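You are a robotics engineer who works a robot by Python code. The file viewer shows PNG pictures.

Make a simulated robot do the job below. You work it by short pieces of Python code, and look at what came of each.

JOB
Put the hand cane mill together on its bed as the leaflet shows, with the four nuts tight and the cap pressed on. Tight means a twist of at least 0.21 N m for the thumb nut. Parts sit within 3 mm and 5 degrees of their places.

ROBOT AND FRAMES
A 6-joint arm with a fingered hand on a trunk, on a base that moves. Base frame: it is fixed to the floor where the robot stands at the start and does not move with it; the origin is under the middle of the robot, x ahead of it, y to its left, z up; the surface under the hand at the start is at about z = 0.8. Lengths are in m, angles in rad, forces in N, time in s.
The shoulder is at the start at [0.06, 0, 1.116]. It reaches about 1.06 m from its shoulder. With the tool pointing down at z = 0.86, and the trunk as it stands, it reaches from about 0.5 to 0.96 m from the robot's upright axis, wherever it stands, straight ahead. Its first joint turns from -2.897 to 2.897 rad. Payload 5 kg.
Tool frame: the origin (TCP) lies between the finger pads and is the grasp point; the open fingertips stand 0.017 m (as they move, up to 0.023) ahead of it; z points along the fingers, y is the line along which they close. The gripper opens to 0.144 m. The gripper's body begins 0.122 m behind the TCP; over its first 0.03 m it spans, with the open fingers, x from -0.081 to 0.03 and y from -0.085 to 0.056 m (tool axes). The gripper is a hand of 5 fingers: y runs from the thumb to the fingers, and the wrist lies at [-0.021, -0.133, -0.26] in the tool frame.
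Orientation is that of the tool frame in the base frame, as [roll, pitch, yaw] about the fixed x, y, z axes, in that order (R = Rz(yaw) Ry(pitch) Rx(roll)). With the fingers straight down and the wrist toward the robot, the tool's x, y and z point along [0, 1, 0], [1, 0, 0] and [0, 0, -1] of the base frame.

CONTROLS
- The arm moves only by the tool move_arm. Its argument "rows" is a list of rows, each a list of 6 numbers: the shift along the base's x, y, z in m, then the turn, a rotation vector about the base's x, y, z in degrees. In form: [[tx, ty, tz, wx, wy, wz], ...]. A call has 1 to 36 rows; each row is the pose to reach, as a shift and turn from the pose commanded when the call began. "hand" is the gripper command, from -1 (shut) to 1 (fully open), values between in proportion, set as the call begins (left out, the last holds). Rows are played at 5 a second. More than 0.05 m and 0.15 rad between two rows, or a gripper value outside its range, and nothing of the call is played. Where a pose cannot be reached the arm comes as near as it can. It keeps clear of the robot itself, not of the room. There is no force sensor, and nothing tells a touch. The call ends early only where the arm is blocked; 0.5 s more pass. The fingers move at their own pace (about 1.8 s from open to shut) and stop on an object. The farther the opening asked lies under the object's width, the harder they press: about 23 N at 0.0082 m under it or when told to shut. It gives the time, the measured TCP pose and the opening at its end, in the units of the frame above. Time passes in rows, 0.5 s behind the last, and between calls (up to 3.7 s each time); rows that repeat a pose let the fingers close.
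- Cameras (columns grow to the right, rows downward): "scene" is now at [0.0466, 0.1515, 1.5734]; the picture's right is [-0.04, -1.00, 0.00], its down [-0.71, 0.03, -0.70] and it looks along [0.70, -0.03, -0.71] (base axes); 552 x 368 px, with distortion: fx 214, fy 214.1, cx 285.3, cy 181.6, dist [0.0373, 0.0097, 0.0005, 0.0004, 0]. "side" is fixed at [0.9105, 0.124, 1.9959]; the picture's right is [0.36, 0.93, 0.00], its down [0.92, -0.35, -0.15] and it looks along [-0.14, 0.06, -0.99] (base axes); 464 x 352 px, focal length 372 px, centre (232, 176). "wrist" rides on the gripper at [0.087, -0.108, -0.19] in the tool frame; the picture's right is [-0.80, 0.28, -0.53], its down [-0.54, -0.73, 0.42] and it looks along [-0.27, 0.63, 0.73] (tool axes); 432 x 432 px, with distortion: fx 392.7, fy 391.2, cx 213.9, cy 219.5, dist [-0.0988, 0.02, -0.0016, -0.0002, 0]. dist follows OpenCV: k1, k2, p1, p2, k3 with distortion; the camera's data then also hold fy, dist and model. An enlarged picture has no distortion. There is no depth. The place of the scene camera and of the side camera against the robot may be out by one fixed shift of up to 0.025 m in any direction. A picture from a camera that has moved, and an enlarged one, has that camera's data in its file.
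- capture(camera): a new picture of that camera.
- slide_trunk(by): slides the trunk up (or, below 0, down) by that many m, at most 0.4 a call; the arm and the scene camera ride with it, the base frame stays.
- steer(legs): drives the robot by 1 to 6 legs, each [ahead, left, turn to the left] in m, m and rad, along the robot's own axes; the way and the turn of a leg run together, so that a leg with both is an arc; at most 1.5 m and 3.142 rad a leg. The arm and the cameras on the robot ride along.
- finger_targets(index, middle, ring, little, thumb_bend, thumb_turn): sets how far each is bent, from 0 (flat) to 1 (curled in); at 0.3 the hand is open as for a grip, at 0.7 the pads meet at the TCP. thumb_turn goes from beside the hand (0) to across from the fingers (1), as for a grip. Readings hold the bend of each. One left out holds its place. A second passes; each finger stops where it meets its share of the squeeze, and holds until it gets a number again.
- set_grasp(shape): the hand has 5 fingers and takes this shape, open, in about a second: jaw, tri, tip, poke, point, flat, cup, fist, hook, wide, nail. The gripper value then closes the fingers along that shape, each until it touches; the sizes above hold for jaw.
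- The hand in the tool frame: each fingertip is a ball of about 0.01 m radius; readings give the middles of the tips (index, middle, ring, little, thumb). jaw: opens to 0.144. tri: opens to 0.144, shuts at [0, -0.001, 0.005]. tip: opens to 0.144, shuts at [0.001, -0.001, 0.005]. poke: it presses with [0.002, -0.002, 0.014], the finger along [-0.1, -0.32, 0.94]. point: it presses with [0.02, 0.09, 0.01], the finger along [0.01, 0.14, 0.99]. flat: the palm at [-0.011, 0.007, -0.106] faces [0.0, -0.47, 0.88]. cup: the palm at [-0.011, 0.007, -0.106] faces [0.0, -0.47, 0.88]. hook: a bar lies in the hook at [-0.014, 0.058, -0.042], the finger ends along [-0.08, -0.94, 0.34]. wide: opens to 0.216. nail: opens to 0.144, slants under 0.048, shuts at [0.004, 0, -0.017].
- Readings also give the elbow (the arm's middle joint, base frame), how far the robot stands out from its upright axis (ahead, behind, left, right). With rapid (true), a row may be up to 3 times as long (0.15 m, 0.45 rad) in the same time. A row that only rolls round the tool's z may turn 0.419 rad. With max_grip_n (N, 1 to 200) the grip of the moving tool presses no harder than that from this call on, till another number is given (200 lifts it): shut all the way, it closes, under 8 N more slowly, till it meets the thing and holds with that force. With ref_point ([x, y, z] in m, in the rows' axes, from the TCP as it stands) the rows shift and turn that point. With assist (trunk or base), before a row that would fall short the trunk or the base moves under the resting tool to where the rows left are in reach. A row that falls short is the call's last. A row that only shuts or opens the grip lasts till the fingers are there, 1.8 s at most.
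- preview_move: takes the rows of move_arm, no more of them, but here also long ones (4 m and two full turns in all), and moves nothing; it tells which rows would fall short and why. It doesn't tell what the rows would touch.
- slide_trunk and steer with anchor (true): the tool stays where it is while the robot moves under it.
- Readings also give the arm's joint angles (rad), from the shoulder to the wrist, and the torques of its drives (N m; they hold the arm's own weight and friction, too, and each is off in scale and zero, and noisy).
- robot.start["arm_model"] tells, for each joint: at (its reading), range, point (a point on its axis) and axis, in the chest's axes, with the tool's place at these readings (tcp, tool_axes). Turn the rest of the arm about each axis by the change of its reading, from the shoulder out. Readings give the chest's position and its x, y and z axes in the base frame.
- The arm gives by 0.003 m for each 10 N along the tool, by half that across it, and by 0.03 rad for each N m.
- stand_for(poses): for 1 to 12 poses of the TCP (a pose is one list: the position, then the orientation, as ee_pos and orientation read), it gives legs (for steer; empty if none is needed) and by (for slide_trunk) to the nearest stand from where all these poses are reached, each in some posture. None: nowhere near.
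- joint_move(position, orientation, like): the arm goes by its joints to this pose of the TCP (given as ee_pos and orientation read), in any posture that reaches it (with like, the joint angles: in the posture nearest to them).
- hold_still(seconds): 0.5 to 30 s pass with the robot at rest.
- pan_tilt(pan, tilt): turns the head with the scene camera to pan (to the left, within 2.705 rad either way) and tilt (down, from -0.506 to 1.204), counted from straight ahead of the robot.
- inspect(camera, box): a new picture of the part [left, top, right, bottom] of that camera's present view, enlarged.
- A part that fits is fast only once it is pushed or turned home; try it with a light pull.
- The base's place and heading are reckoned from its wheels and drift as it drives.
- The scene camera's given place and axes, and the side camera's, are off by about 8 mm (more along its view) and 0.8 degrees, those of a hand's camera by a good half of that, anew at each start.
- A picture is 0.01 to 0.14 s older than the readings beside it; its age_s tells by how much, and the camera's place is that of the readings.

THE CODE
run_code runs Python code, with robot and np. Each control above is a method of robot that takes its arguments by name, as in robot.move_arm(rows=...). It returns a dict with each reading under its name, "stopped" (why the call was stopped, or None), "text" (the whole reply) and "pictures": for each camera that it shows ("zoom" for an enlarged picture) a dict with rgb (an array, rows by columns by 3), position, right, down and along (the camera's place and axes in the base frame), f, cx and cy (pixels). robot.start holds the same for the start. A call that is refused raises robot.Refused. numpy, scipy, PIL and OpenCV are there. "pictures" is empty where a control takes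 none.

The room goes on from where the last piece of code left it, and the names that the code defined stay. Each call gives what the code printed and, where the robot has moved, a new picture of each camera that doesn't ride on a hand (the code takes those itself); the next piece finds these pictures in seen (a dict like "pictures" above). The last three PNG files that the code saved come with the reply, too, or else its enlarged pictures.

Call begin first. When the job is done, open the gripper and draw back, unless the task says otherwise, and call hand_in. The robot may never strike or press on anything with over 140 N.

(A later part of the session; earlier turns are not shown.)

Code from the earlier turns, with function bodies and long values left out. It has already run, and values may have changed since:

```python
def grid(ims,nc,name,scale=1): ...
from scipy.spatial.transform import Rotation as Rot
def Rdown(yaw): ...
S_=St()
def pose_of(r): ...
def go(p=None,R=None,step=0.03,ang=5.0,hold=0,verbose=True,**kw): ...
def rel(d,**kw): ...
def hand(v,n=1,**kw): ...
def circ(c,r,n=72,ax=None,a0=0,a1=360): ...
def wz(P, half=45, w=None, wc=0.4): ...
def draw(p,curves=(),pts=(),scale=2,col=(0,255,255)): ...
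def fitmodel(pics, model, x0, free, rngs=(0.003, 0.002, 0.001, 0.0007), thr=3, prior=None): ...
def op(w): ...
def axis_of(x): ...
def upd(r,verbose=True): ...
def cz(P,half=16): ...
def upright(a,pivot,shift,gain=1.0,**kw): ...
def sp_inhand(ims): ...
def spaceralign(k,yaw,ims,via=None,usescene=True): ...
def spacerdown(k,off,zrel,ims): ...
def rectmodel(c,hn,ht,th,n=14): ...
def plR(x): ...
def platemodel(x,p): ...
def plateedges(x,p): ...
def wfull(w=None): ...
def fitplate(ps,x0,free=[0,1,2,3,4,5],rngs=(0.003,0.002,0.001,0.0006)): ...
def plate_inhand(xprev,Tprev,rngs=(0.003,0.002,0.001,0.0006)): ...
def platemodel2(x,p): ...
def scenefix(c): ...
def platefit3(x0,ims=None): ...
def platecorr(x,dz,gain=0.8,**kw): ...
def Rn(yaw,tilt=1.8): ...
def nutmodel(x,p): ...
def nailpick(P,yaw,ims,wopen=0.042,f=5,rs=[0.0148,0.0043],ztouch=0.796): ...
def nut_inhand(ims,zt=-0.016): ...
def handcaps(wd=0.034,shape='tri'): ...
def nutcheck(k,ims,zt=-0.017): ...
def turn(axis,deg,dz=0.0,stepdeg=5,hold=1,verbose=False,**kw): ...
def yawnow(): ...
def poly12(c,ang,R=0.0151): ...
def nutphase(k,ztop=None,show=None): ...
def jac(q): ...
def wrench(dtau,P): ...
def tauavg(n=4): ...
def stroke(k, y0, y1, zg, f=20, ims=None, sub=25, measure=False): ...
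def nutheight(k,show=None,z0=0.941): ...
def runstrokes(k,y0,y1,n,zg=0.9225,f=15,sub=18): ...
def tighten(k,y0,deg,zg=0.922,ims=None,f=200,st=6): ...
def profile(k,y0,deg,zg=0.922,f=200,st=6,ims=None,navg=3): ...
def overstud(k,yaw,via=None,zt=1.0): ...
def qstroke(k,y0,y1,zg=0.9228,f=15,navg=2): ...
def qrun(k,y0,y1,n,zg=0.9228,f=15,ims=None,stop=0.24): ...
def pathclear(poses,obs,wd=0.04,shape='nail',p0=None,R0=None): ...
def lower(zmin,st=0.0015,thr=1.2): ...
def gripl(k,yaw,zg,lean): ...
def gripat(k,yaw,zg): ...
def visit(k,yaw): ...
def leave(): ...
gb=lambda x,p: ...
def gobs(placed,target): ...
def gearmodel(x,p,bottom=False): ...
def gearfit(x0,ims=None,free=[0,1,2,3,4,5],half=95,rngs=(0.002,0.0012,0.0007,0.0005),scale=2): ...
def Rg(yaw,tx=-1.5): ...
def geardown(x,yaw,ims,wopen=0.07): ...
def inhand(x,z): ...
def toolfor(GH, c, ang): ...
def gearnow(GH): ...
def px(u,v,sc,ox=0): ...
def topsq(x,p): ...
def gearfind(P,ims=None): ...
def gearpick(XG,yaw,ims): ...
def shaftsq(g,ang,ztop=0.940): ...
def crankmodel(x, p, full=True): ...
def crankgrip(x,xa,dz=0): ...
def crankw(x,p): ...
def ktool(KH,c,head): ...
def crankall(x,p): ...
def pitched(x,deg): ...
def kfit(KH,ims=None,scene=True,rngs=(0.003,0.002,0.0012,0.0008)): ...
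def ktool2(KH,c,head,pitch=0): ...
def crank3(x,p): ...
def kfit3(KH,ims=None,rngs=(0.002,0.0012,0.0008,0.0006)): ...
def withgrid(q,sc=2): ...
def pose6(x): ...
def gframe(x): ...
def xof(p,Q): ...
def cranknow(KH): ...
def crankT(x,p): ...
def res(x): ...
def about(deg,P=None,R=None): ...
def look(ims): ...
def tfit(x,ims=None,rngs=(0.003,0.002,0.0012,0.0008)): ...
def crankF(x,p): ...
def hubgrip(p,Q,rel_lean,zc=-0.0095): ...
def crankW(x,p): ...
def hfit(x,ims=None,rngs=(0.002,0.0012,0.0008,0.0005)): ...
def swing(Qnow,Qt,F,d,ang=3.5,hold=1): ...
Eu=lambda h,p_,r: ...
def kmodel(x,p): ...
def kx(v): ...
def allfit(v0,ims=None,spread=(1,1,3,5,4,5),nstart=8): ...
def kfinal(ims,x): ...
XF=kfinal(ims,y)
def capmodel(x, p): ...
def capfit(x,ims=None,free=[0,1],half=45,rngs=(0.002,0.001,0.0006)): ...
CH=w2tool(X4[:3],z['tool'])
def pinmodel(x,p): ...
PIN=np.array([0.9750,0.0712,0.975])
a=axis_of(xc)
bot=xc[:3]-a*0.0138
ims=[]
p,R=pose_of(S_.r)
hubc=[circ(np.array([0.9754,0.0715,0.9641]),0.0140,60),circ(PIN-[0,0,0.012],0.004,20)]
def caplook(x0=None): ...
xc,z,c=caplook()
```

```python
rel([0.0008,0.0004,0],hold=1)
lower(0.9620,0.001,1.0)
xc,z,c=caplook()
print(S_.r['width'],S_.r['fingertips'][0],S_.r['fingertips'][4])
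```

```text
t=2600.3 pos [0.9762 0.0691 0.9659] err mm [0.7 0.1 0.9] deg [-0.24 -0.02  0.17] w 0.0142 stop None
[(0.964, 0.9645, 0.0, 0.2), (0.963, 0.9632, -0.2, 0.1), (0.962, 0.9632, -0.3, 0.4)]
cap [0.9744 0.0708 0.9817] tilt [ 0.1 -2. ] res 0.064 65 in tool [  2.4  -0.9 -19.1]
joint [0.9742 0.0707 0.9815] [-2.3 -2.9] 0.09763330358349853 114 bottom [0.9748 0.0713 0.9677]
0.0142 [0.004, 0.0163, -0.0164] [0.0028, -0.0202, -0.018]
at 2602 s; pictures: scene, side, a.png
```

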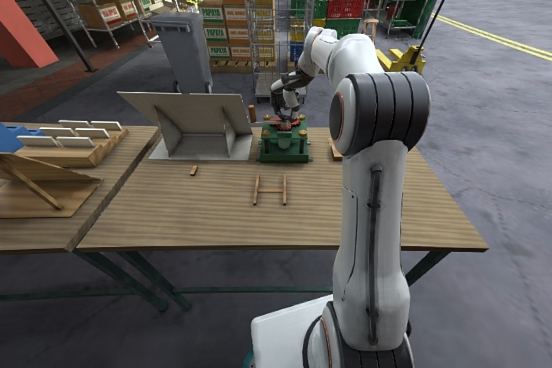

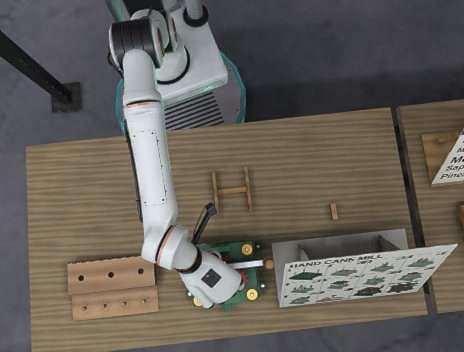

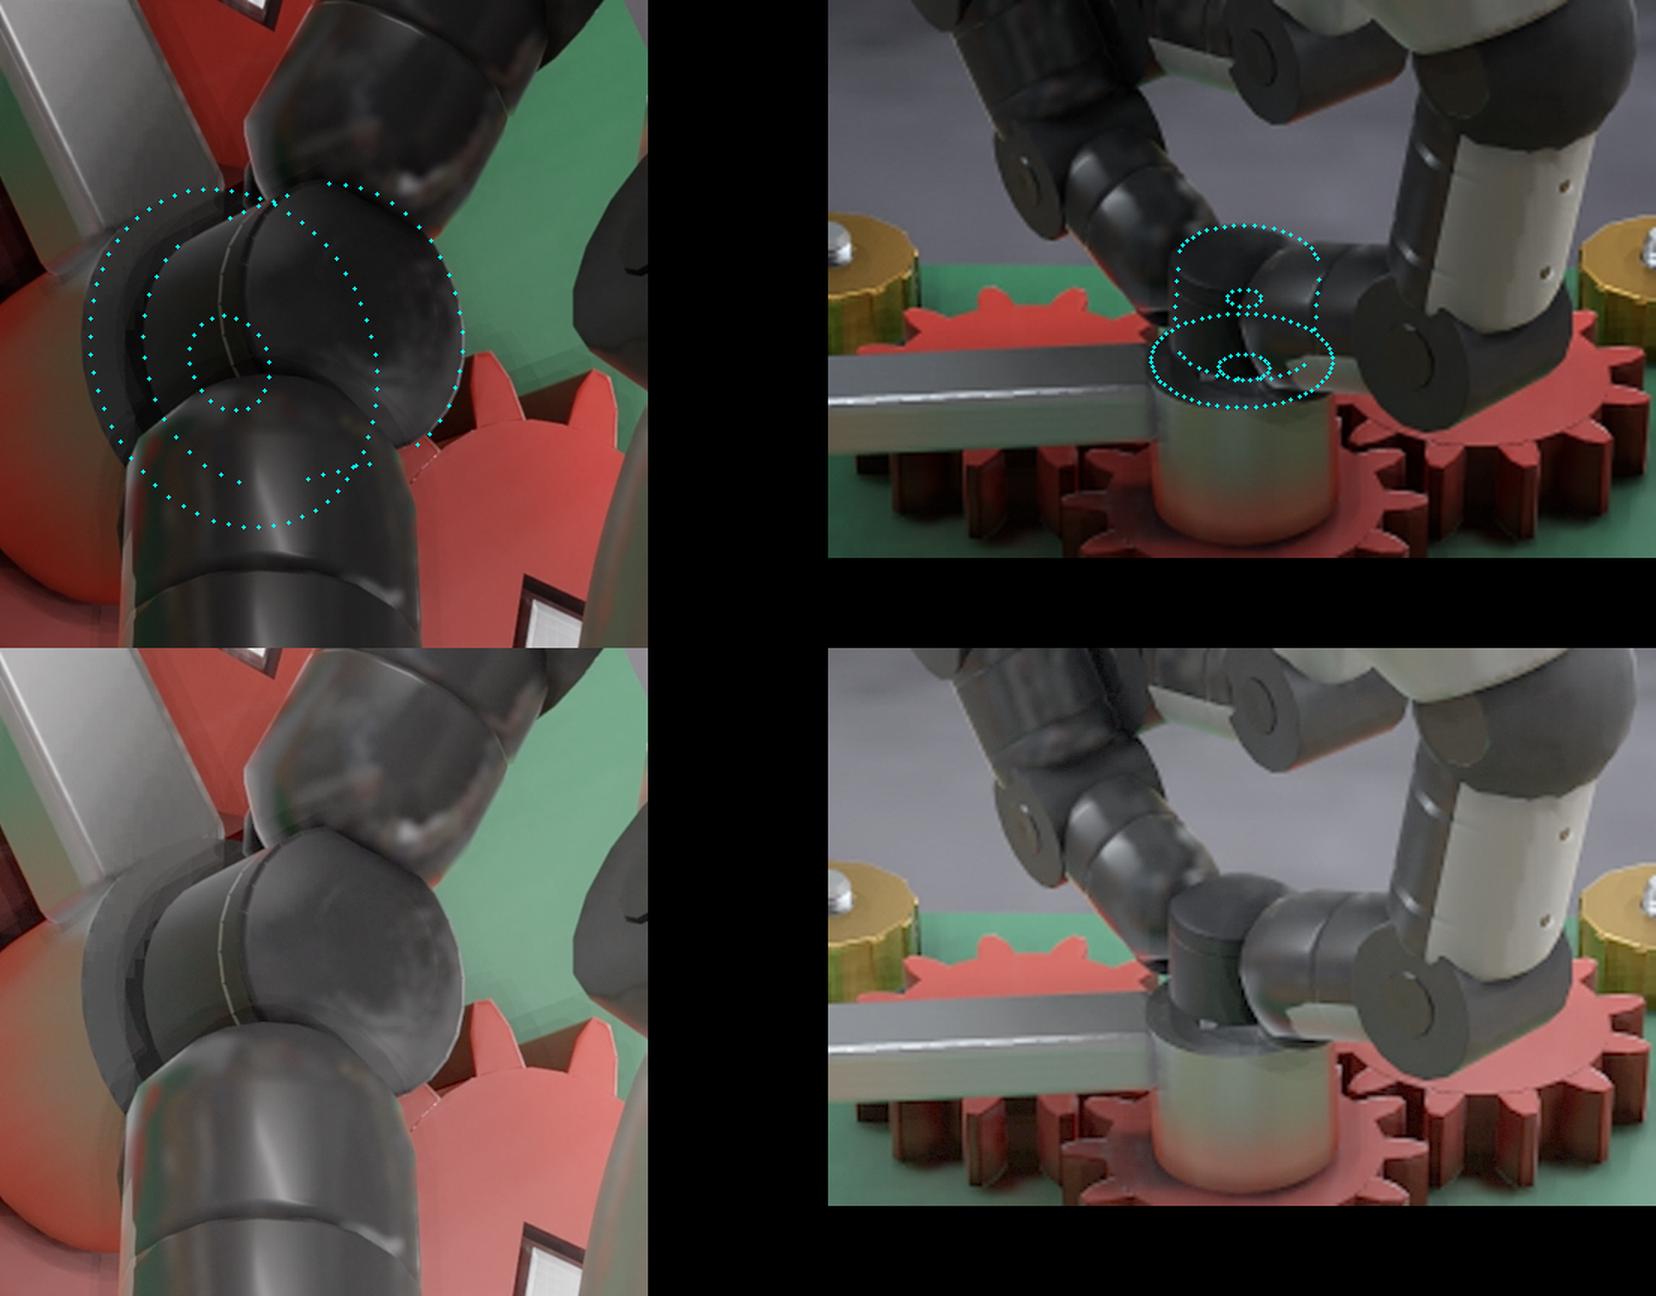

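```python
lower(0.9560,0.001,1.2)
xc,z,c=caplook()
print(S_.r['width'],S_.r['fingertips'][0],S_.r['fingertips'][4])
```

```text
[(0.961, 0.9617, 0.4, 0.1), (0.96, 0.9604, 0.2, -0.0), (0.959, 0.9604, 0.7, 0.6), (0.958, 0.9588, 1.7, 1.5)]
cap [0.9745 0.0717 0.9773] tilt [-0.2  1.1] res 0.066 59 in tool [  2.4  -0.6 -18.8]
joint [0.9723 0.0723 0.979 ] [-6.9  3. ] 0.10996948635133544 109 bottom [0.9739 0.0716 0.9653]
0.0134 [0.0038, 0.0154, -0.0157] [0.0044, -0.019, -0.0178]
at 2605 s; pictures: scene, side, a.png
```

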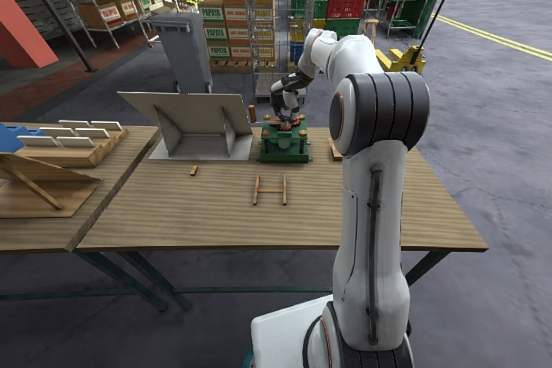

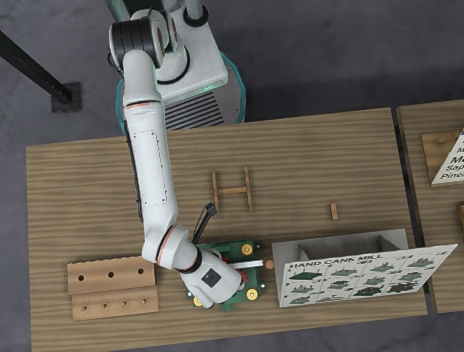

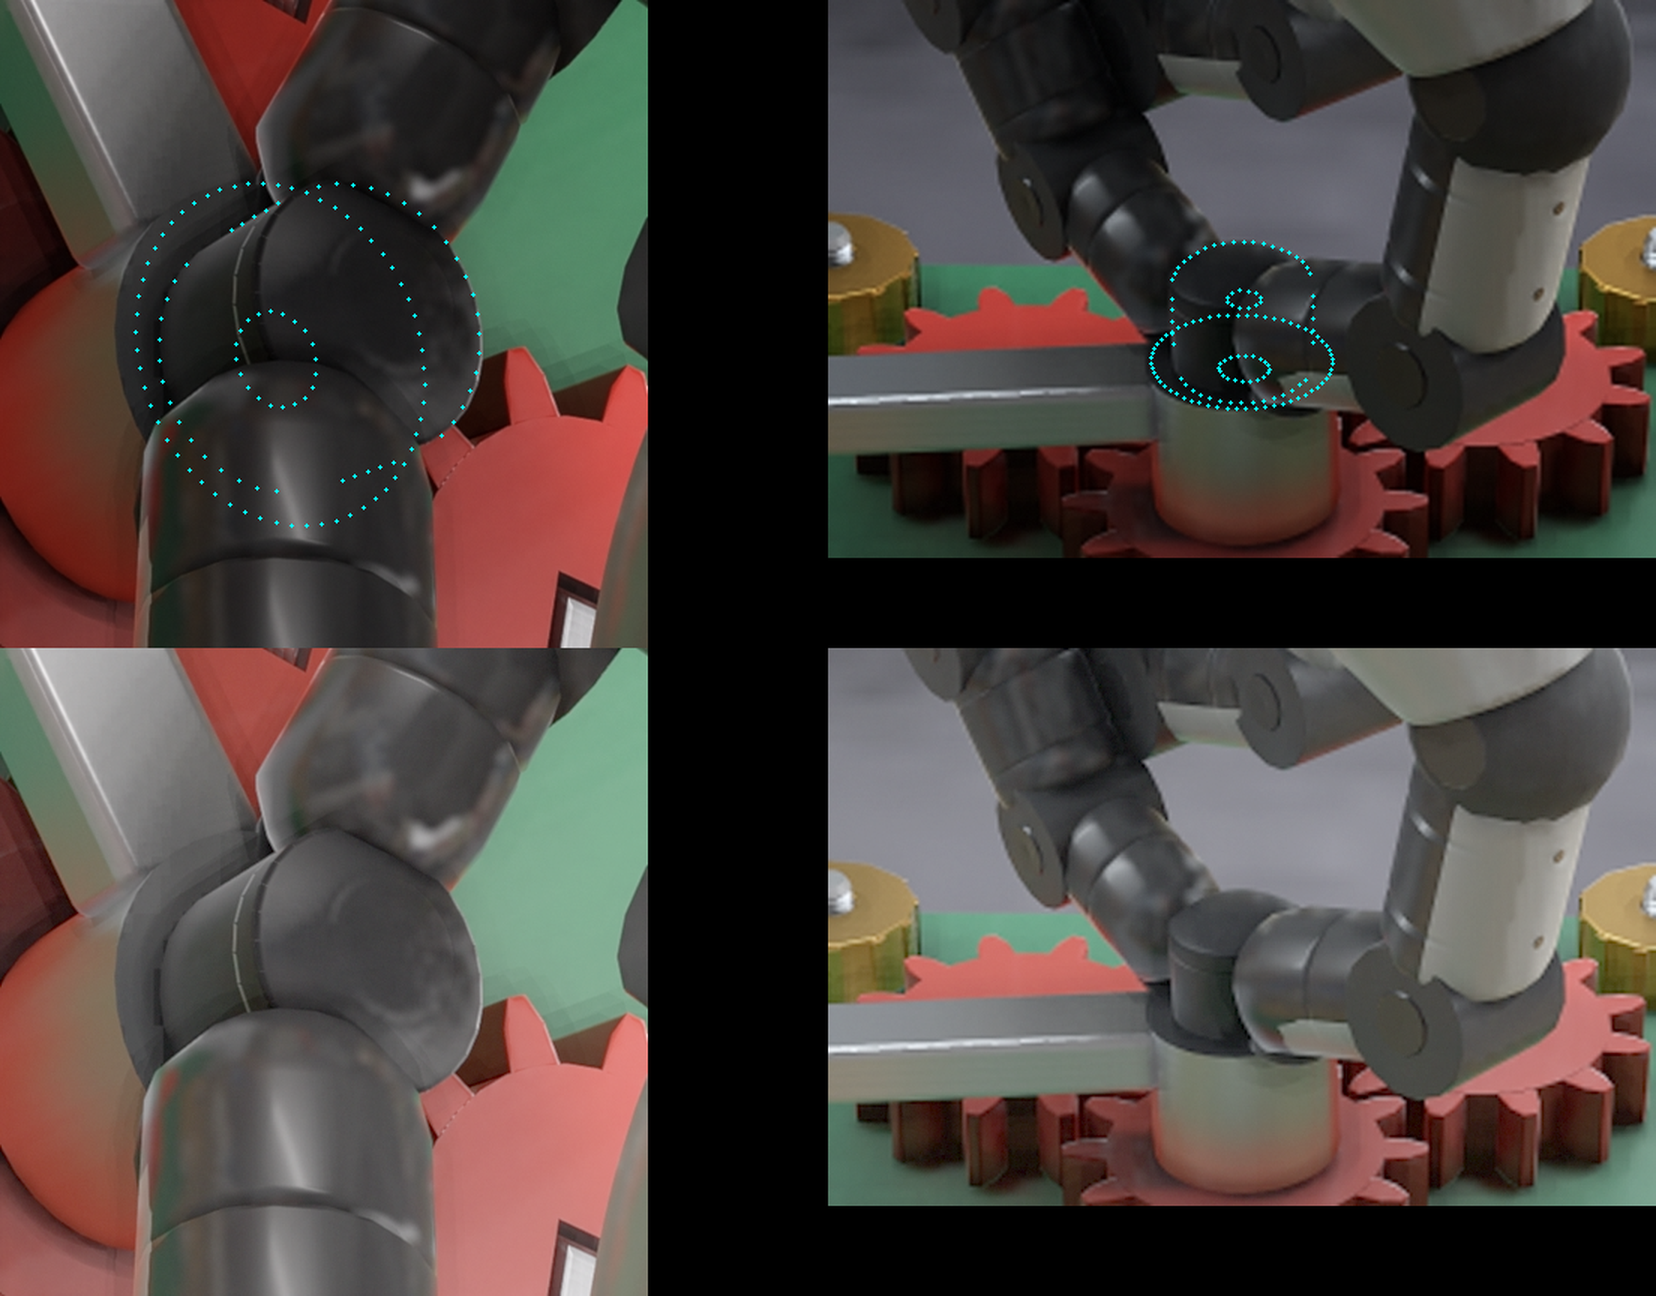

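```python
rel([0,0,0.0008],hold=1)
hand(op(0.036),n=4)
print(S_.r['fingertips'])
go(S_.p+[0,0,0.035],step=0.006,hold=2)
def capmeas(x0,ims):
    z=wz(x0[:3]-[0,0,0.007],45);c=cz(PIN+[0,0,-0.002],8)
    y,e,n=fitmodel([z,c],capmodel,x0,[0,1,2],rngs=(0.0015,0.001))
    y,e,n=fitmodel([z,c],capmodel,y,[0,1,2,3,4],rngs=(0.0008,0.0005))
    print('cap',np.round(y[:3],4),np.round(np.degrees(y[3:5]),1),round(e,3),n,'bottom',np.round(y[:3]-axis_of(y)*0.0138,4))
    g=lambda im:(255*(np.asarray(im)/255.)**0.6).astype(np.uint8)
    ims+=[draw(z,[C[::2] for C,_ in capmodel(y,z)],scale=1),draw(c,[C[::2] for C,_ in capmodel(y,c)],scale=1),g(z['rgb']),g(c['rgb'])]
    return y,z,c
ims=[]
XC0,z0,c0=capmeas(np.r_[0.975,0.0712,0.9785,0,0,0.011,0.0138],ims)
grid(ims,2,'a.png',1.5)
```

```text
t=2605.7 pos [0.9753 0.07   0.9591] err mm [-0.2  1.   0.3] deg [-0.17 -0.17  0.22] w 0.0124 stop None
t=2607.7 pos [0.9753 0.0703 0.9589] err mm [-0.2  1.3  0.1] deg [-0.37 -0.02  0.22] w 0.0371 stop None
[[0.0033, 0.0281, -0.0154], [-0.0122, -0.0067, -0.0664], [-0.0349, -0.01, -0.0789], [-0.0509, -0.0112, -0.0879], [0.0031, -0.0286, -0.0183]]
t=2609.4 pos [0.9765 0.0699 0.9939] err mm [1.  0.9 0.1] deg [-0.37 -0.02  0.22] w 0.0371 stop None
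cap [0.973  0.0722 0.9794] [0.3 4.4] 0.073 136 bottom [0.9729 0.0711 0.9657]
at 2609 s; pictures: scene, side, a.png
```

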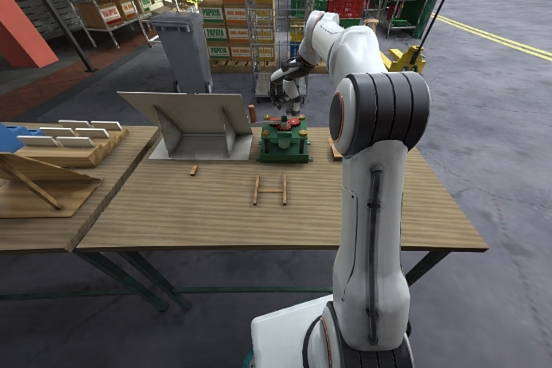

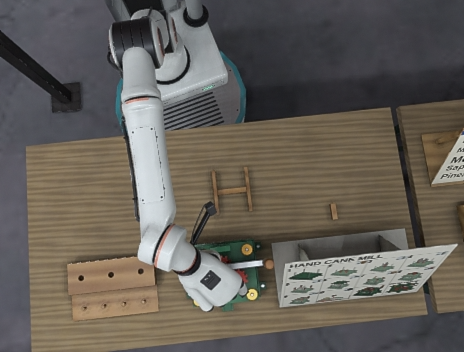

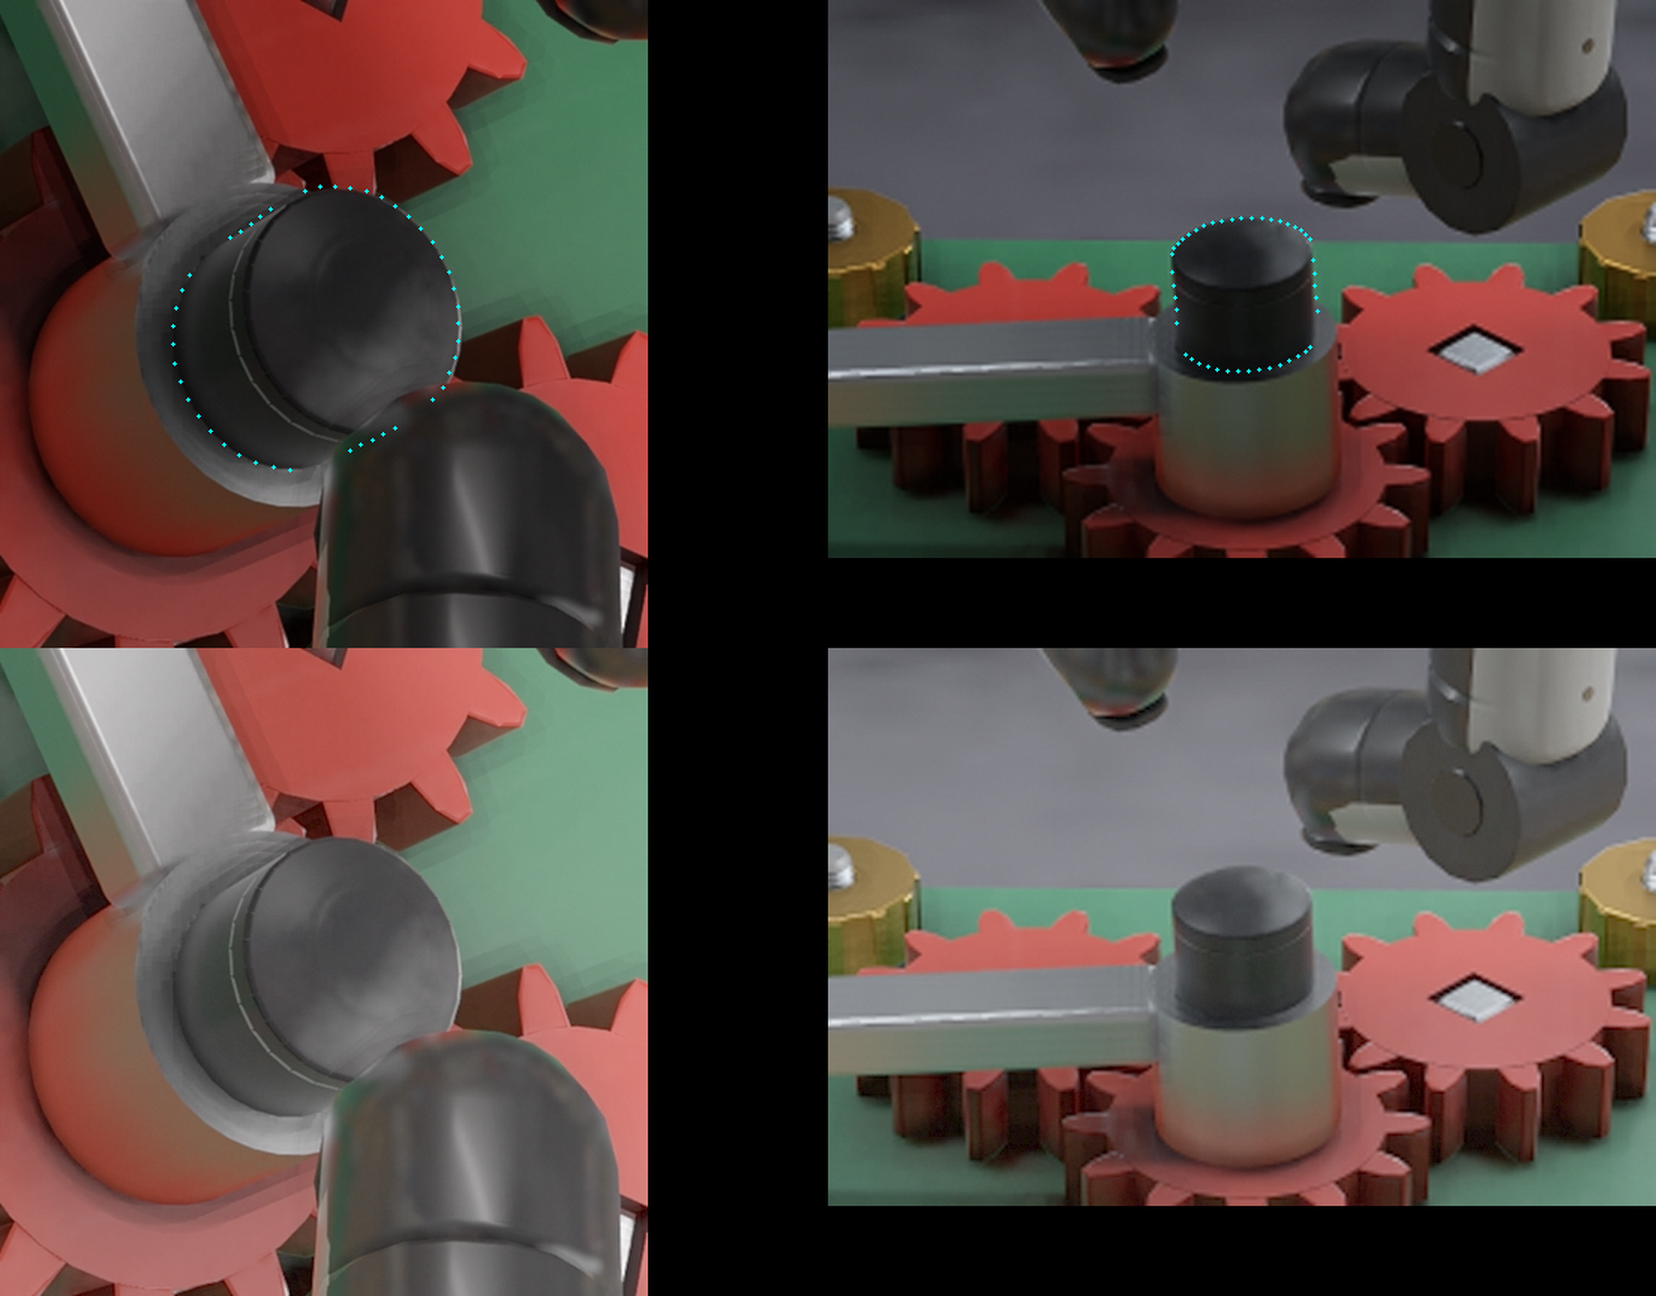

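```python
go([0.975,0.0700,1.05],Rdown(25),step=0.015,hold=1)
upd(robot.set_grasp(shape='poke'))
upd(robot.hold_still(seconds=1.0))
print(S_.r['fingertips'],S_.r['bend'],S_.r['width'])
tp=np.array(S_.r['fingertips'][0])
CAPC=np.array([0.9748,0.0713,0.980])
d=S_.R@tp
go([CAPC[0]-d[0],CAPC[1]-d[1],0.980+0.010+tp[2]+0.008],step=0.008,hold=2)
ims=[]
def pokelook(ims):
    p,R=pose_of(S_.r);T=p+R@np.array(S_.r['fingertips'][0]);print('tip',np.round(T,4))
    z=wz(np.array([0.975,0.0712,0.983]),50);c=cz(PIN+[0,0,0.006],9)
    g=lambda im:(255*(np.asarray(im)/255.)**0.7).astype(np.uint8)
    for q in (z,c):
        v=T-q['position'];v/=np.linalg.norm(v)
        e1=np.cross(v,[0,0,1.]);e1/=np.linalg.norm(e1);e2=np.cross(v,e1)
        C=np.array([T+0.010*(np.cos(t)*e1+np.sin(t)*e2) for t in np.linspace(0,2*np.pi,24,endpoint=False)])
        q2=dict(q);q2['rgb']=g(q['rgb'])
        ims.append(draw(q2,[C],pts=[CAPC],scale=1))
    return z,c
pokelook(ims)
grid(ims,2,'a.png',1.7)
```

```text
t=2610.6 pos [0.9746 0.0709 1.0488] err mm [-0.4  0.9 -1.2] deg [-0.09  0.19  0.16] w 0.037 stop None
t=2612.2 pos [0.9742 0.0707 1.0493] err mm [-0.8  0.7 -0.7] deg [-0.19  0.14  0.16] w 0.0003 stop None
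t=2613.2 pos [0.9761 0.0696 1.049 ] err mm [ 1.1 -0.4 -1. ] deg [-0.09  0.19  0.16] w 0.0003 stop None
[[0.0031, -0.0001, 0.0038], [-0.0117, -0.0046, -0.0674], [-0.0359, -0.0102, -0.0776], [-0.0524, -0.0126, -0.0891], [0.0079, -0.0046, -0.0579]] [0.71, 0.93, 0.95, 0.96, 1.0, 1.0] 0.0003
t=2615.1 pos [0.9767 0.0701 1.0005] err mm [ 0.5  1.6 -1.3] deg [-0.09  0.19  0.16] w 0.0003 stop None
tip [0.9753 0.0729 0.9967]
at 2615 s; pictures: scene, side, a.png
```

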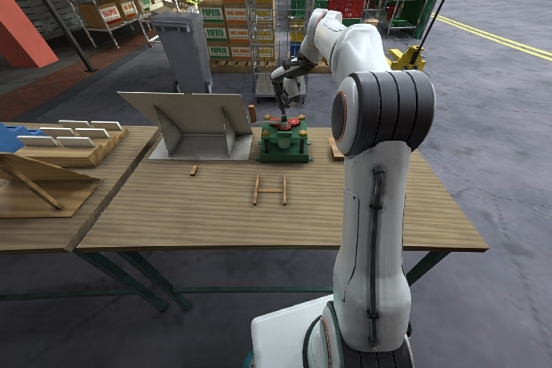

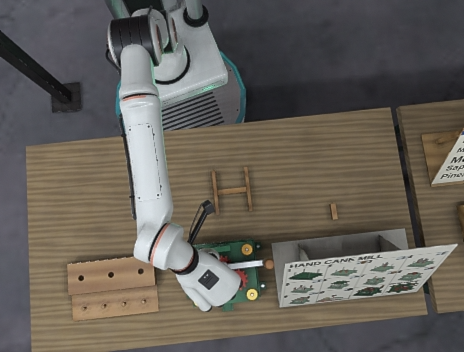

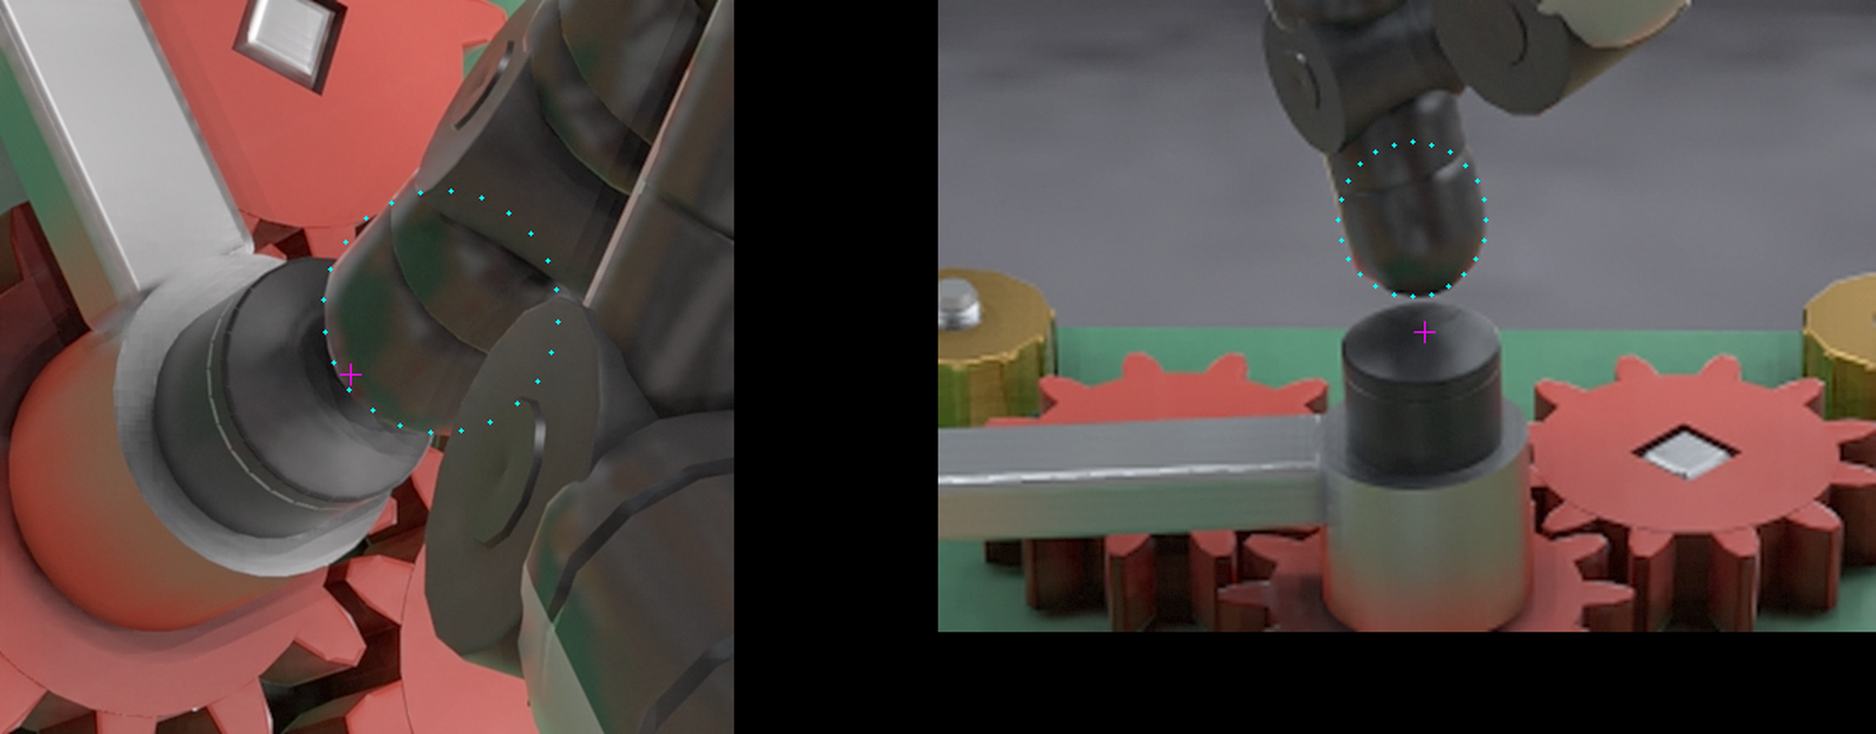

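```python
rel([-0.0003,-0.0015,-0.003],hold=1,max_grip_n=200)
T0=tauavg(4)
def pressto(Fmax,st=0.0015,zmin=0.970):
    while S_.p[2]-st>=zmin:
        rel([0,0,-st],hold=1,verbose=False)
        p,R=pose_of(S_.r);T=p+R@np.array(S_.r['fingertips'][0])
        W=wrench(np.array(S_.r['joint torques'])-T0,T)
        print('cmd %.4f z %.4f'%(S_.p[2],p[2]),'tip',np.round(T,4),S_.r['fingertips'][0],'F',np.round(W[:3],1),S_.r['stopped'])
        if abs(W[2])>Fmax or S_.r['stopped']: break
pressto(13)
ims=[];pokelook(ims);grid(ims,2,'a.png',1.7)
```

```text
t=2615.5 pos [0.9768 0.0676 0.9988] err mm [0.9 0.6 0. ] deg [-0.09  0.19  0.16] w 0.0003 stop None
cmd 0.9973 z 0.9978 tip [0.975  0.0715 0.994 ] [0.0031, -0.0001, 0.0038] F [ 0.4  0.2 -0.9] None
cmd 0.9958 z 0.9980 tip [0.975  0.0713 0.9942] [0.0031, -0.0001, 0.0038] F [-0.6 -0.6 -4. ] None
cmd 0.9943 z 0.9955 tip [0.9786 0.0719 0.9907] [0.0028, 0.0035, 0.0048] F [-0.9 -0.1 -3.2] None
cmd 0.9928 z 0.9954 tip [0.9768 0.0716 0.99  ] [0.0025, 0.0012, 0.0054] F [-2.2 -0.7 -5.3] None
WARN off [1.4 1.9 4. ] [-0.1 -0.3  0.1] [0.22, 0.463, 0.0, 1.201, 0.141, 1.157, -1.133]
cmd 0.9913 z 0.9953 tip [0.9774 0.0717 0.9899] [0.0025, 0.0012, 0.0054] F [-3.2 -0.9 -8. ] None
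WARN off [2.9 1.  5. ] [-0.  -0.4  0.1] [0.22, 0.463, 0.0, 1.203, 0.145, 1.152, -1.133]
cmd 0.9898 z 0.9948 tip [0.9789 0.0717 0.9917] [0.0033, 0.0016, 0.0031] F [ -4.4  -0.9 -10.6] None
WARN off [ 2.3 -0.1  7.7] [ 0.  -0.4  0.1] [0.222, 0.461, 0.0, 1.204, 0.148, 1.15, -1.134]
cmd 0.9883 z 0.9960 tip [0.9773 0.0698 0.9914] [0.003, 0.0004, 0.0046] F [ -5.   -1.4 -11.3] None
WARN off [4.9 1.4 7.1] [-0.1 -0.6  0.1] [0.22, 0.463, 0.0, 1.206, 0.148, 1.145, -1.133]
cmd 0.9868 z 0.9939 tip [0.9773 0.0713 0.9909] [0.0041, -0.002, 0.003] F [ -8.4  -0.3 -14.2] None
tip [0.9773 0.0713 0.9909]
at 2623 s; pictures: scene, side, a.png
```

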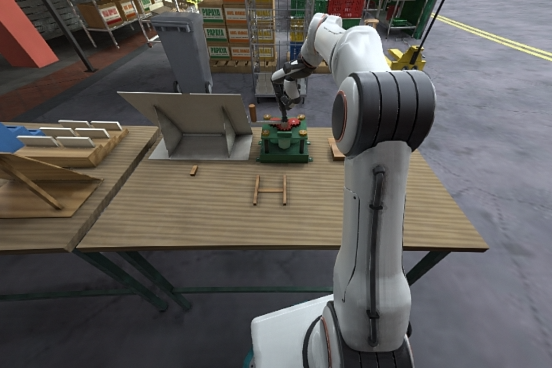

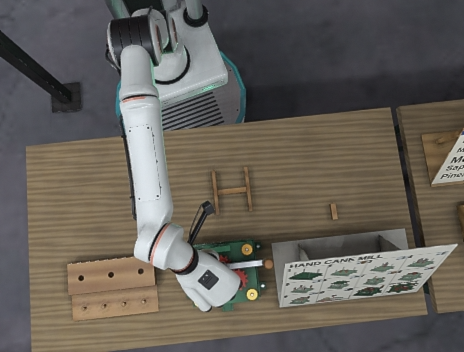

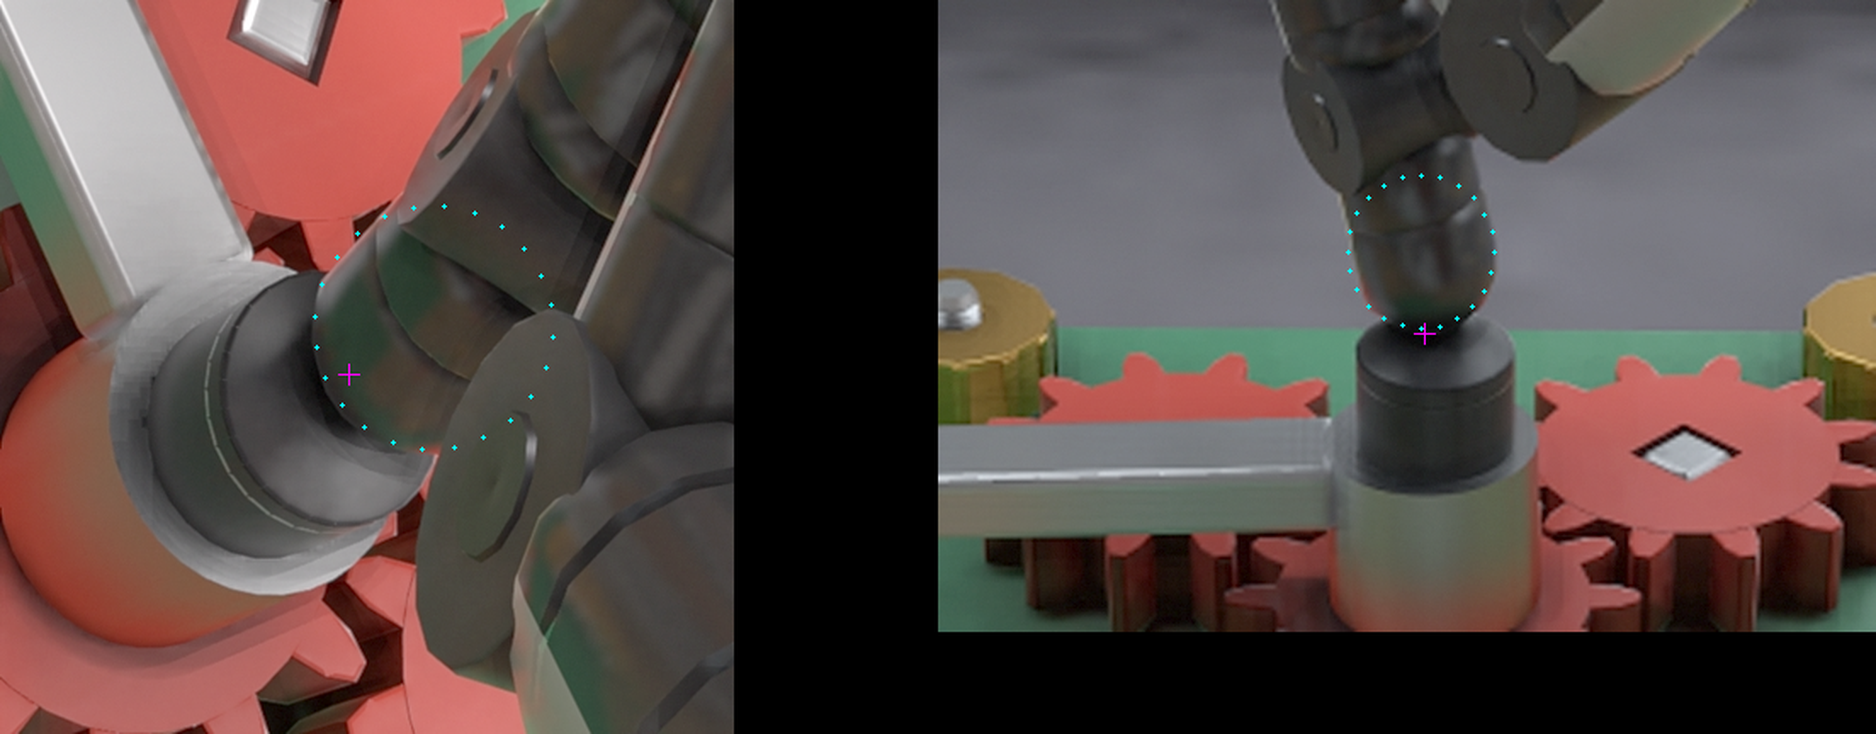

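```python
go(S_.p+[0,0,0.015],step=0.003,hold=1)
go(S_.p+[0.01,-0.01,0.025],step=0.01,hold=2)
ims=[]
XC1,z1,c1=capmeas(XC0,ims)
grid(ims,2,'a.png',1.5)
ims=[];XF1=kfinal(ims,XF)
grid([c0['rgb'],c1['rgb']],2,'b.png',1.7)
```

```text
t=2624.6 pos [0.9774 0.0684 1.0016] err mm [ 1.5  1.4 -0.2] deg [-0.16  0.21  0.28] w 0.0003 stop None
t=2625.7 pos [0.9854 0.0592 1.0259] err mm [-0.5  2.2 -0.9] deg [-0.16  0.21  0.28] w 0.0003 stop None
cap [0.9732 0.0713 0.9797] [-0.4  2.6] 0.104 150 bottom [0.9733 0.0706 0.9659]
hub top [0.9752 0.071  0.964 ] foot [0.9755 0.0697 0.9407] [75.8  2.8 -1.6] 0.13742475212495112 259
at 2626 s; pictures: scene, side, a.png, b.png
```

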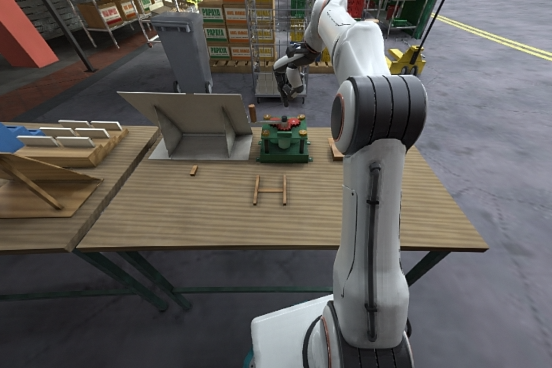

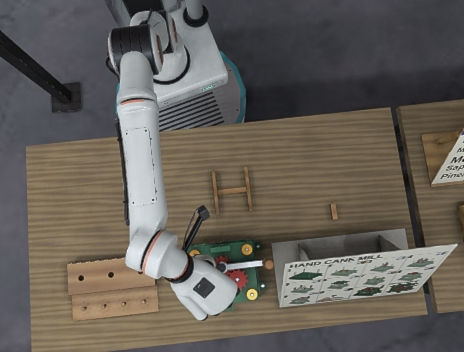

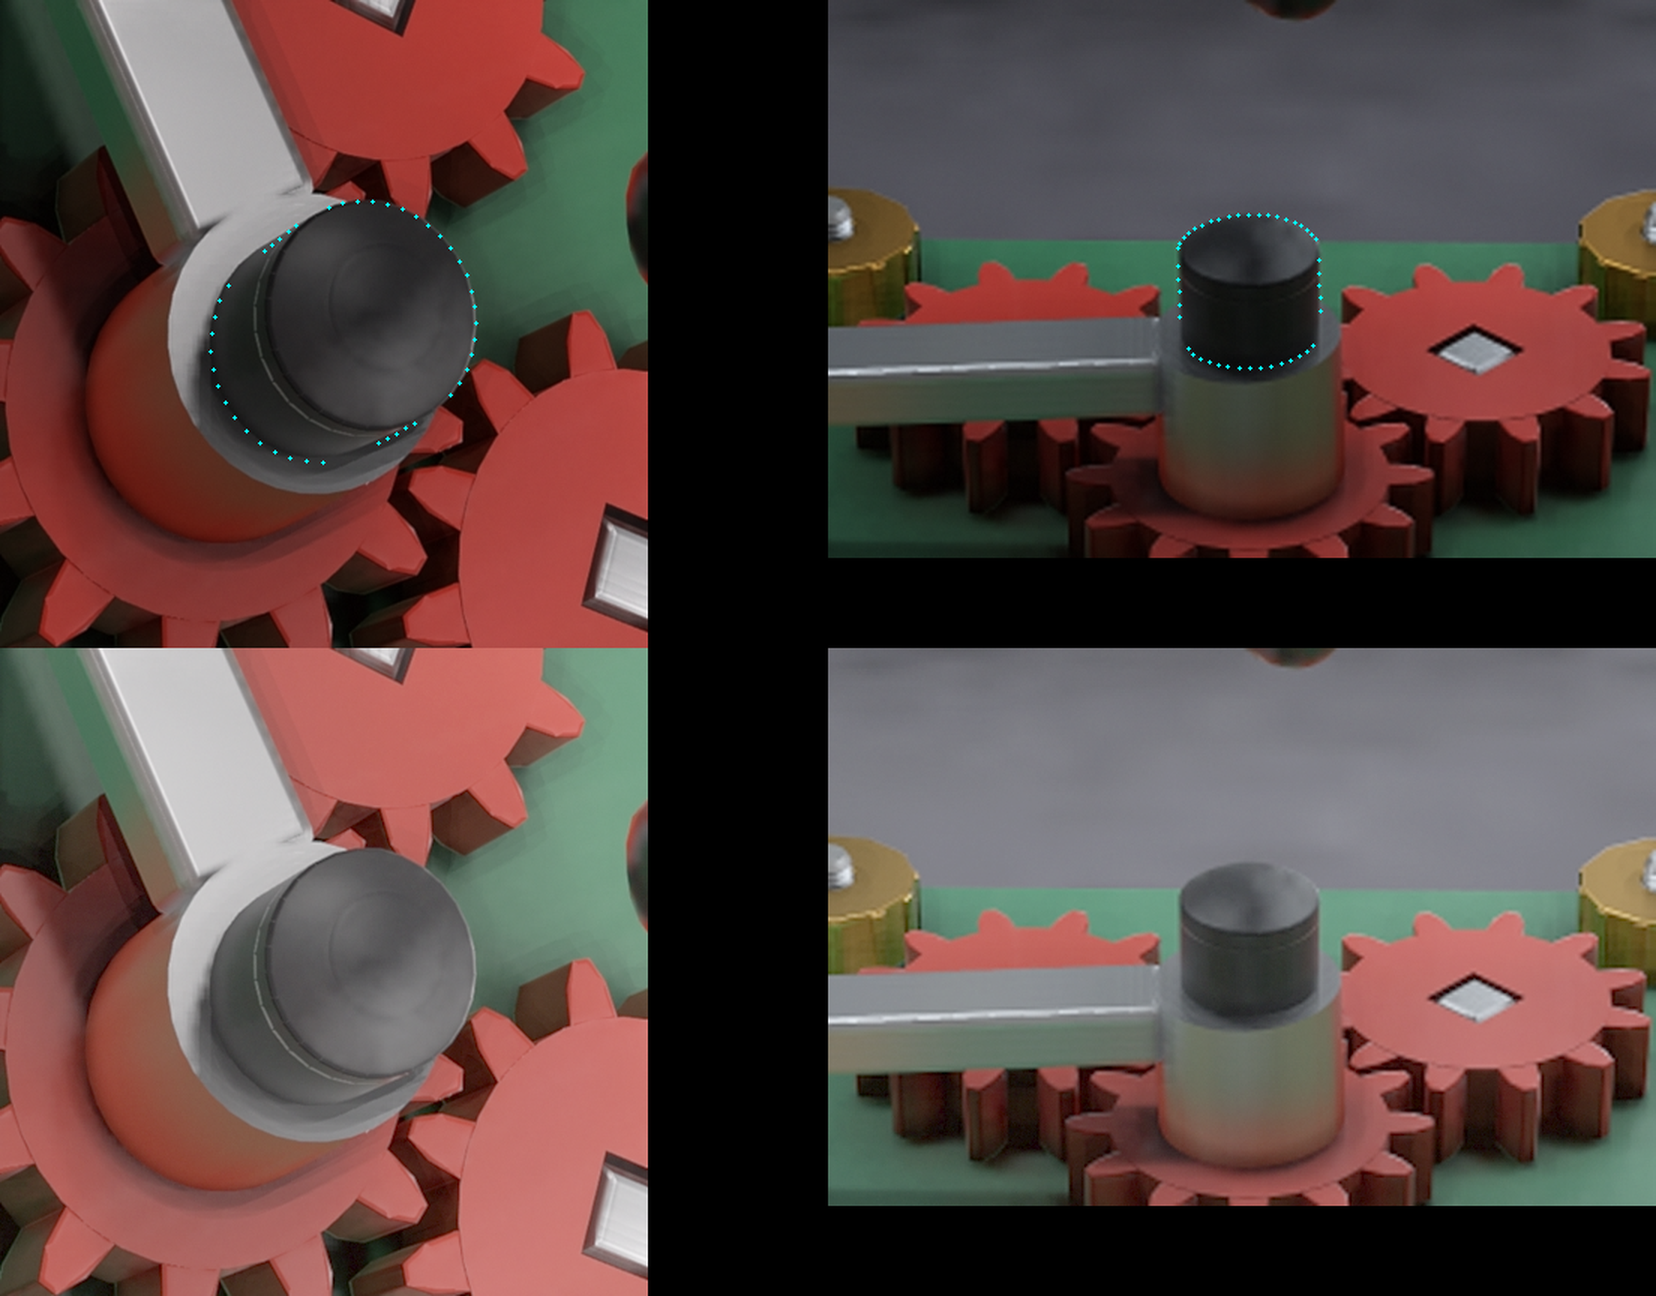

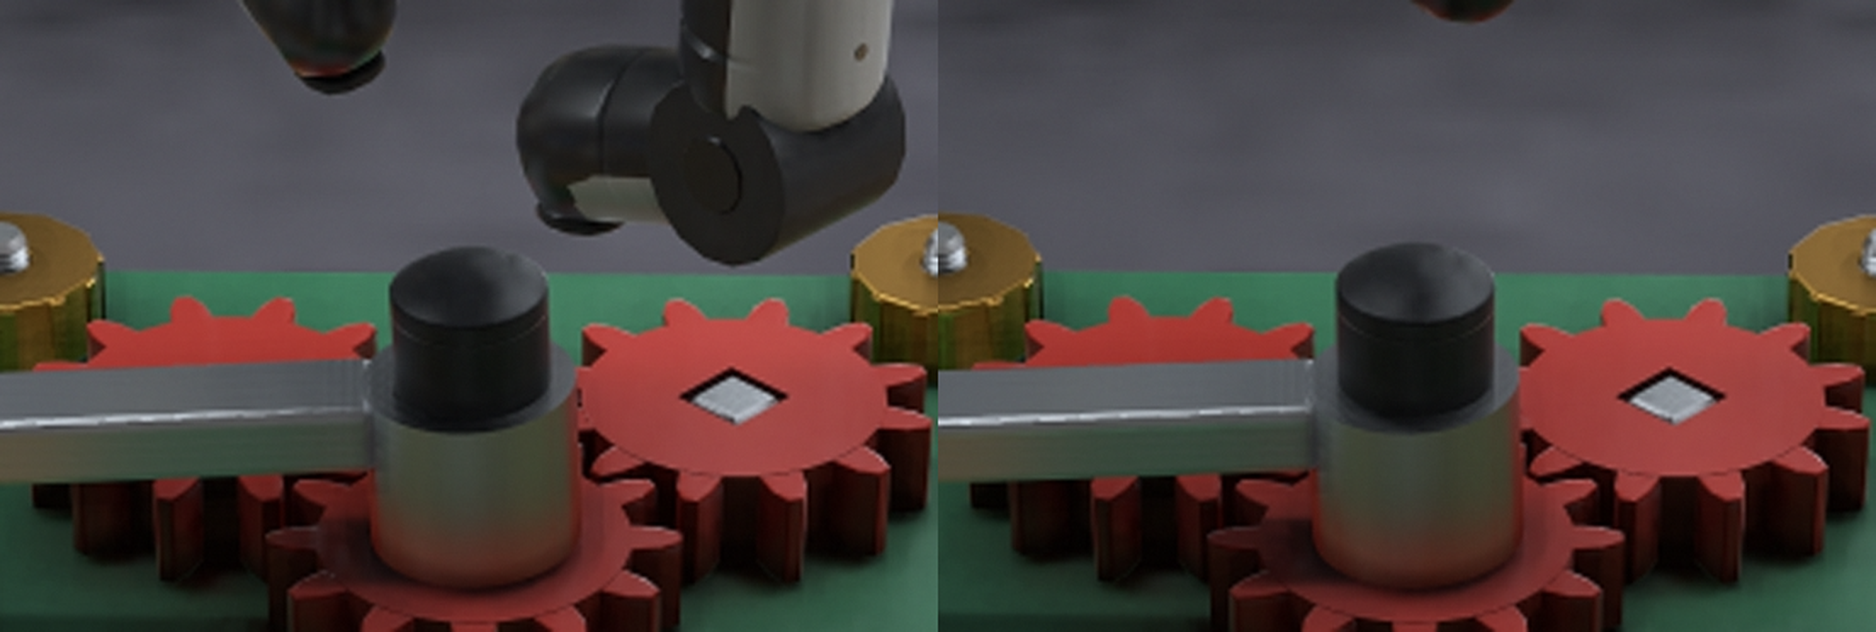

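```python
f=np.array([-0.05,-0.35,0.94]);f/=np.linalg.norm(f)
R0=Rdown(25);a=-(R0@f);v=np.cross(a,[0,0,1.]);Q=Rot.from_rotvec(v/np.linalg.norm(v)*np.arcsin(np.linalg.norm(v))).as_matrix()
RP=Q@R0;print(RP@f)
tp=np.array([0.0031,-0.0001,0.0038])
def tipto(T,**kw): return go(np.array(T)-RP@tp,RP,**kw)
tipto([0.9735,0.0695,1.02],step=0.01,ang=4,hold=1)
tipto([0.9735,0.0695,0.998],step=0.006,hold=2)
ims=[];pokelook(ims);grid(ims,2,'a.png',1.7);print(S_.r['fingertips'][0],S_.r['joint angles'])
```

```text
[ 0.  0. -1.]
t=2627.4 pos [0.9733 0.0664 1.023 ] err mm [-0.5  0.4 -0.4] deg [-0.42 -0.02 -0.06] w 0.0003 stop None
t=2628.8 pos [0.9741 0.0659 1.0009] err mm [ 0.3 -0.1 -0.5] deg [-0.39  0.18  0.01] w 0.0003 stop None
tip [0.9757 0.0701 0.9966]
[0.0029, 0.0015, 0.0053] [0.33, 0.307, 0.0, 1.56, 0.813, 0.899, -1.59]
at 2629 s; pictures: scene, side, a.png
```

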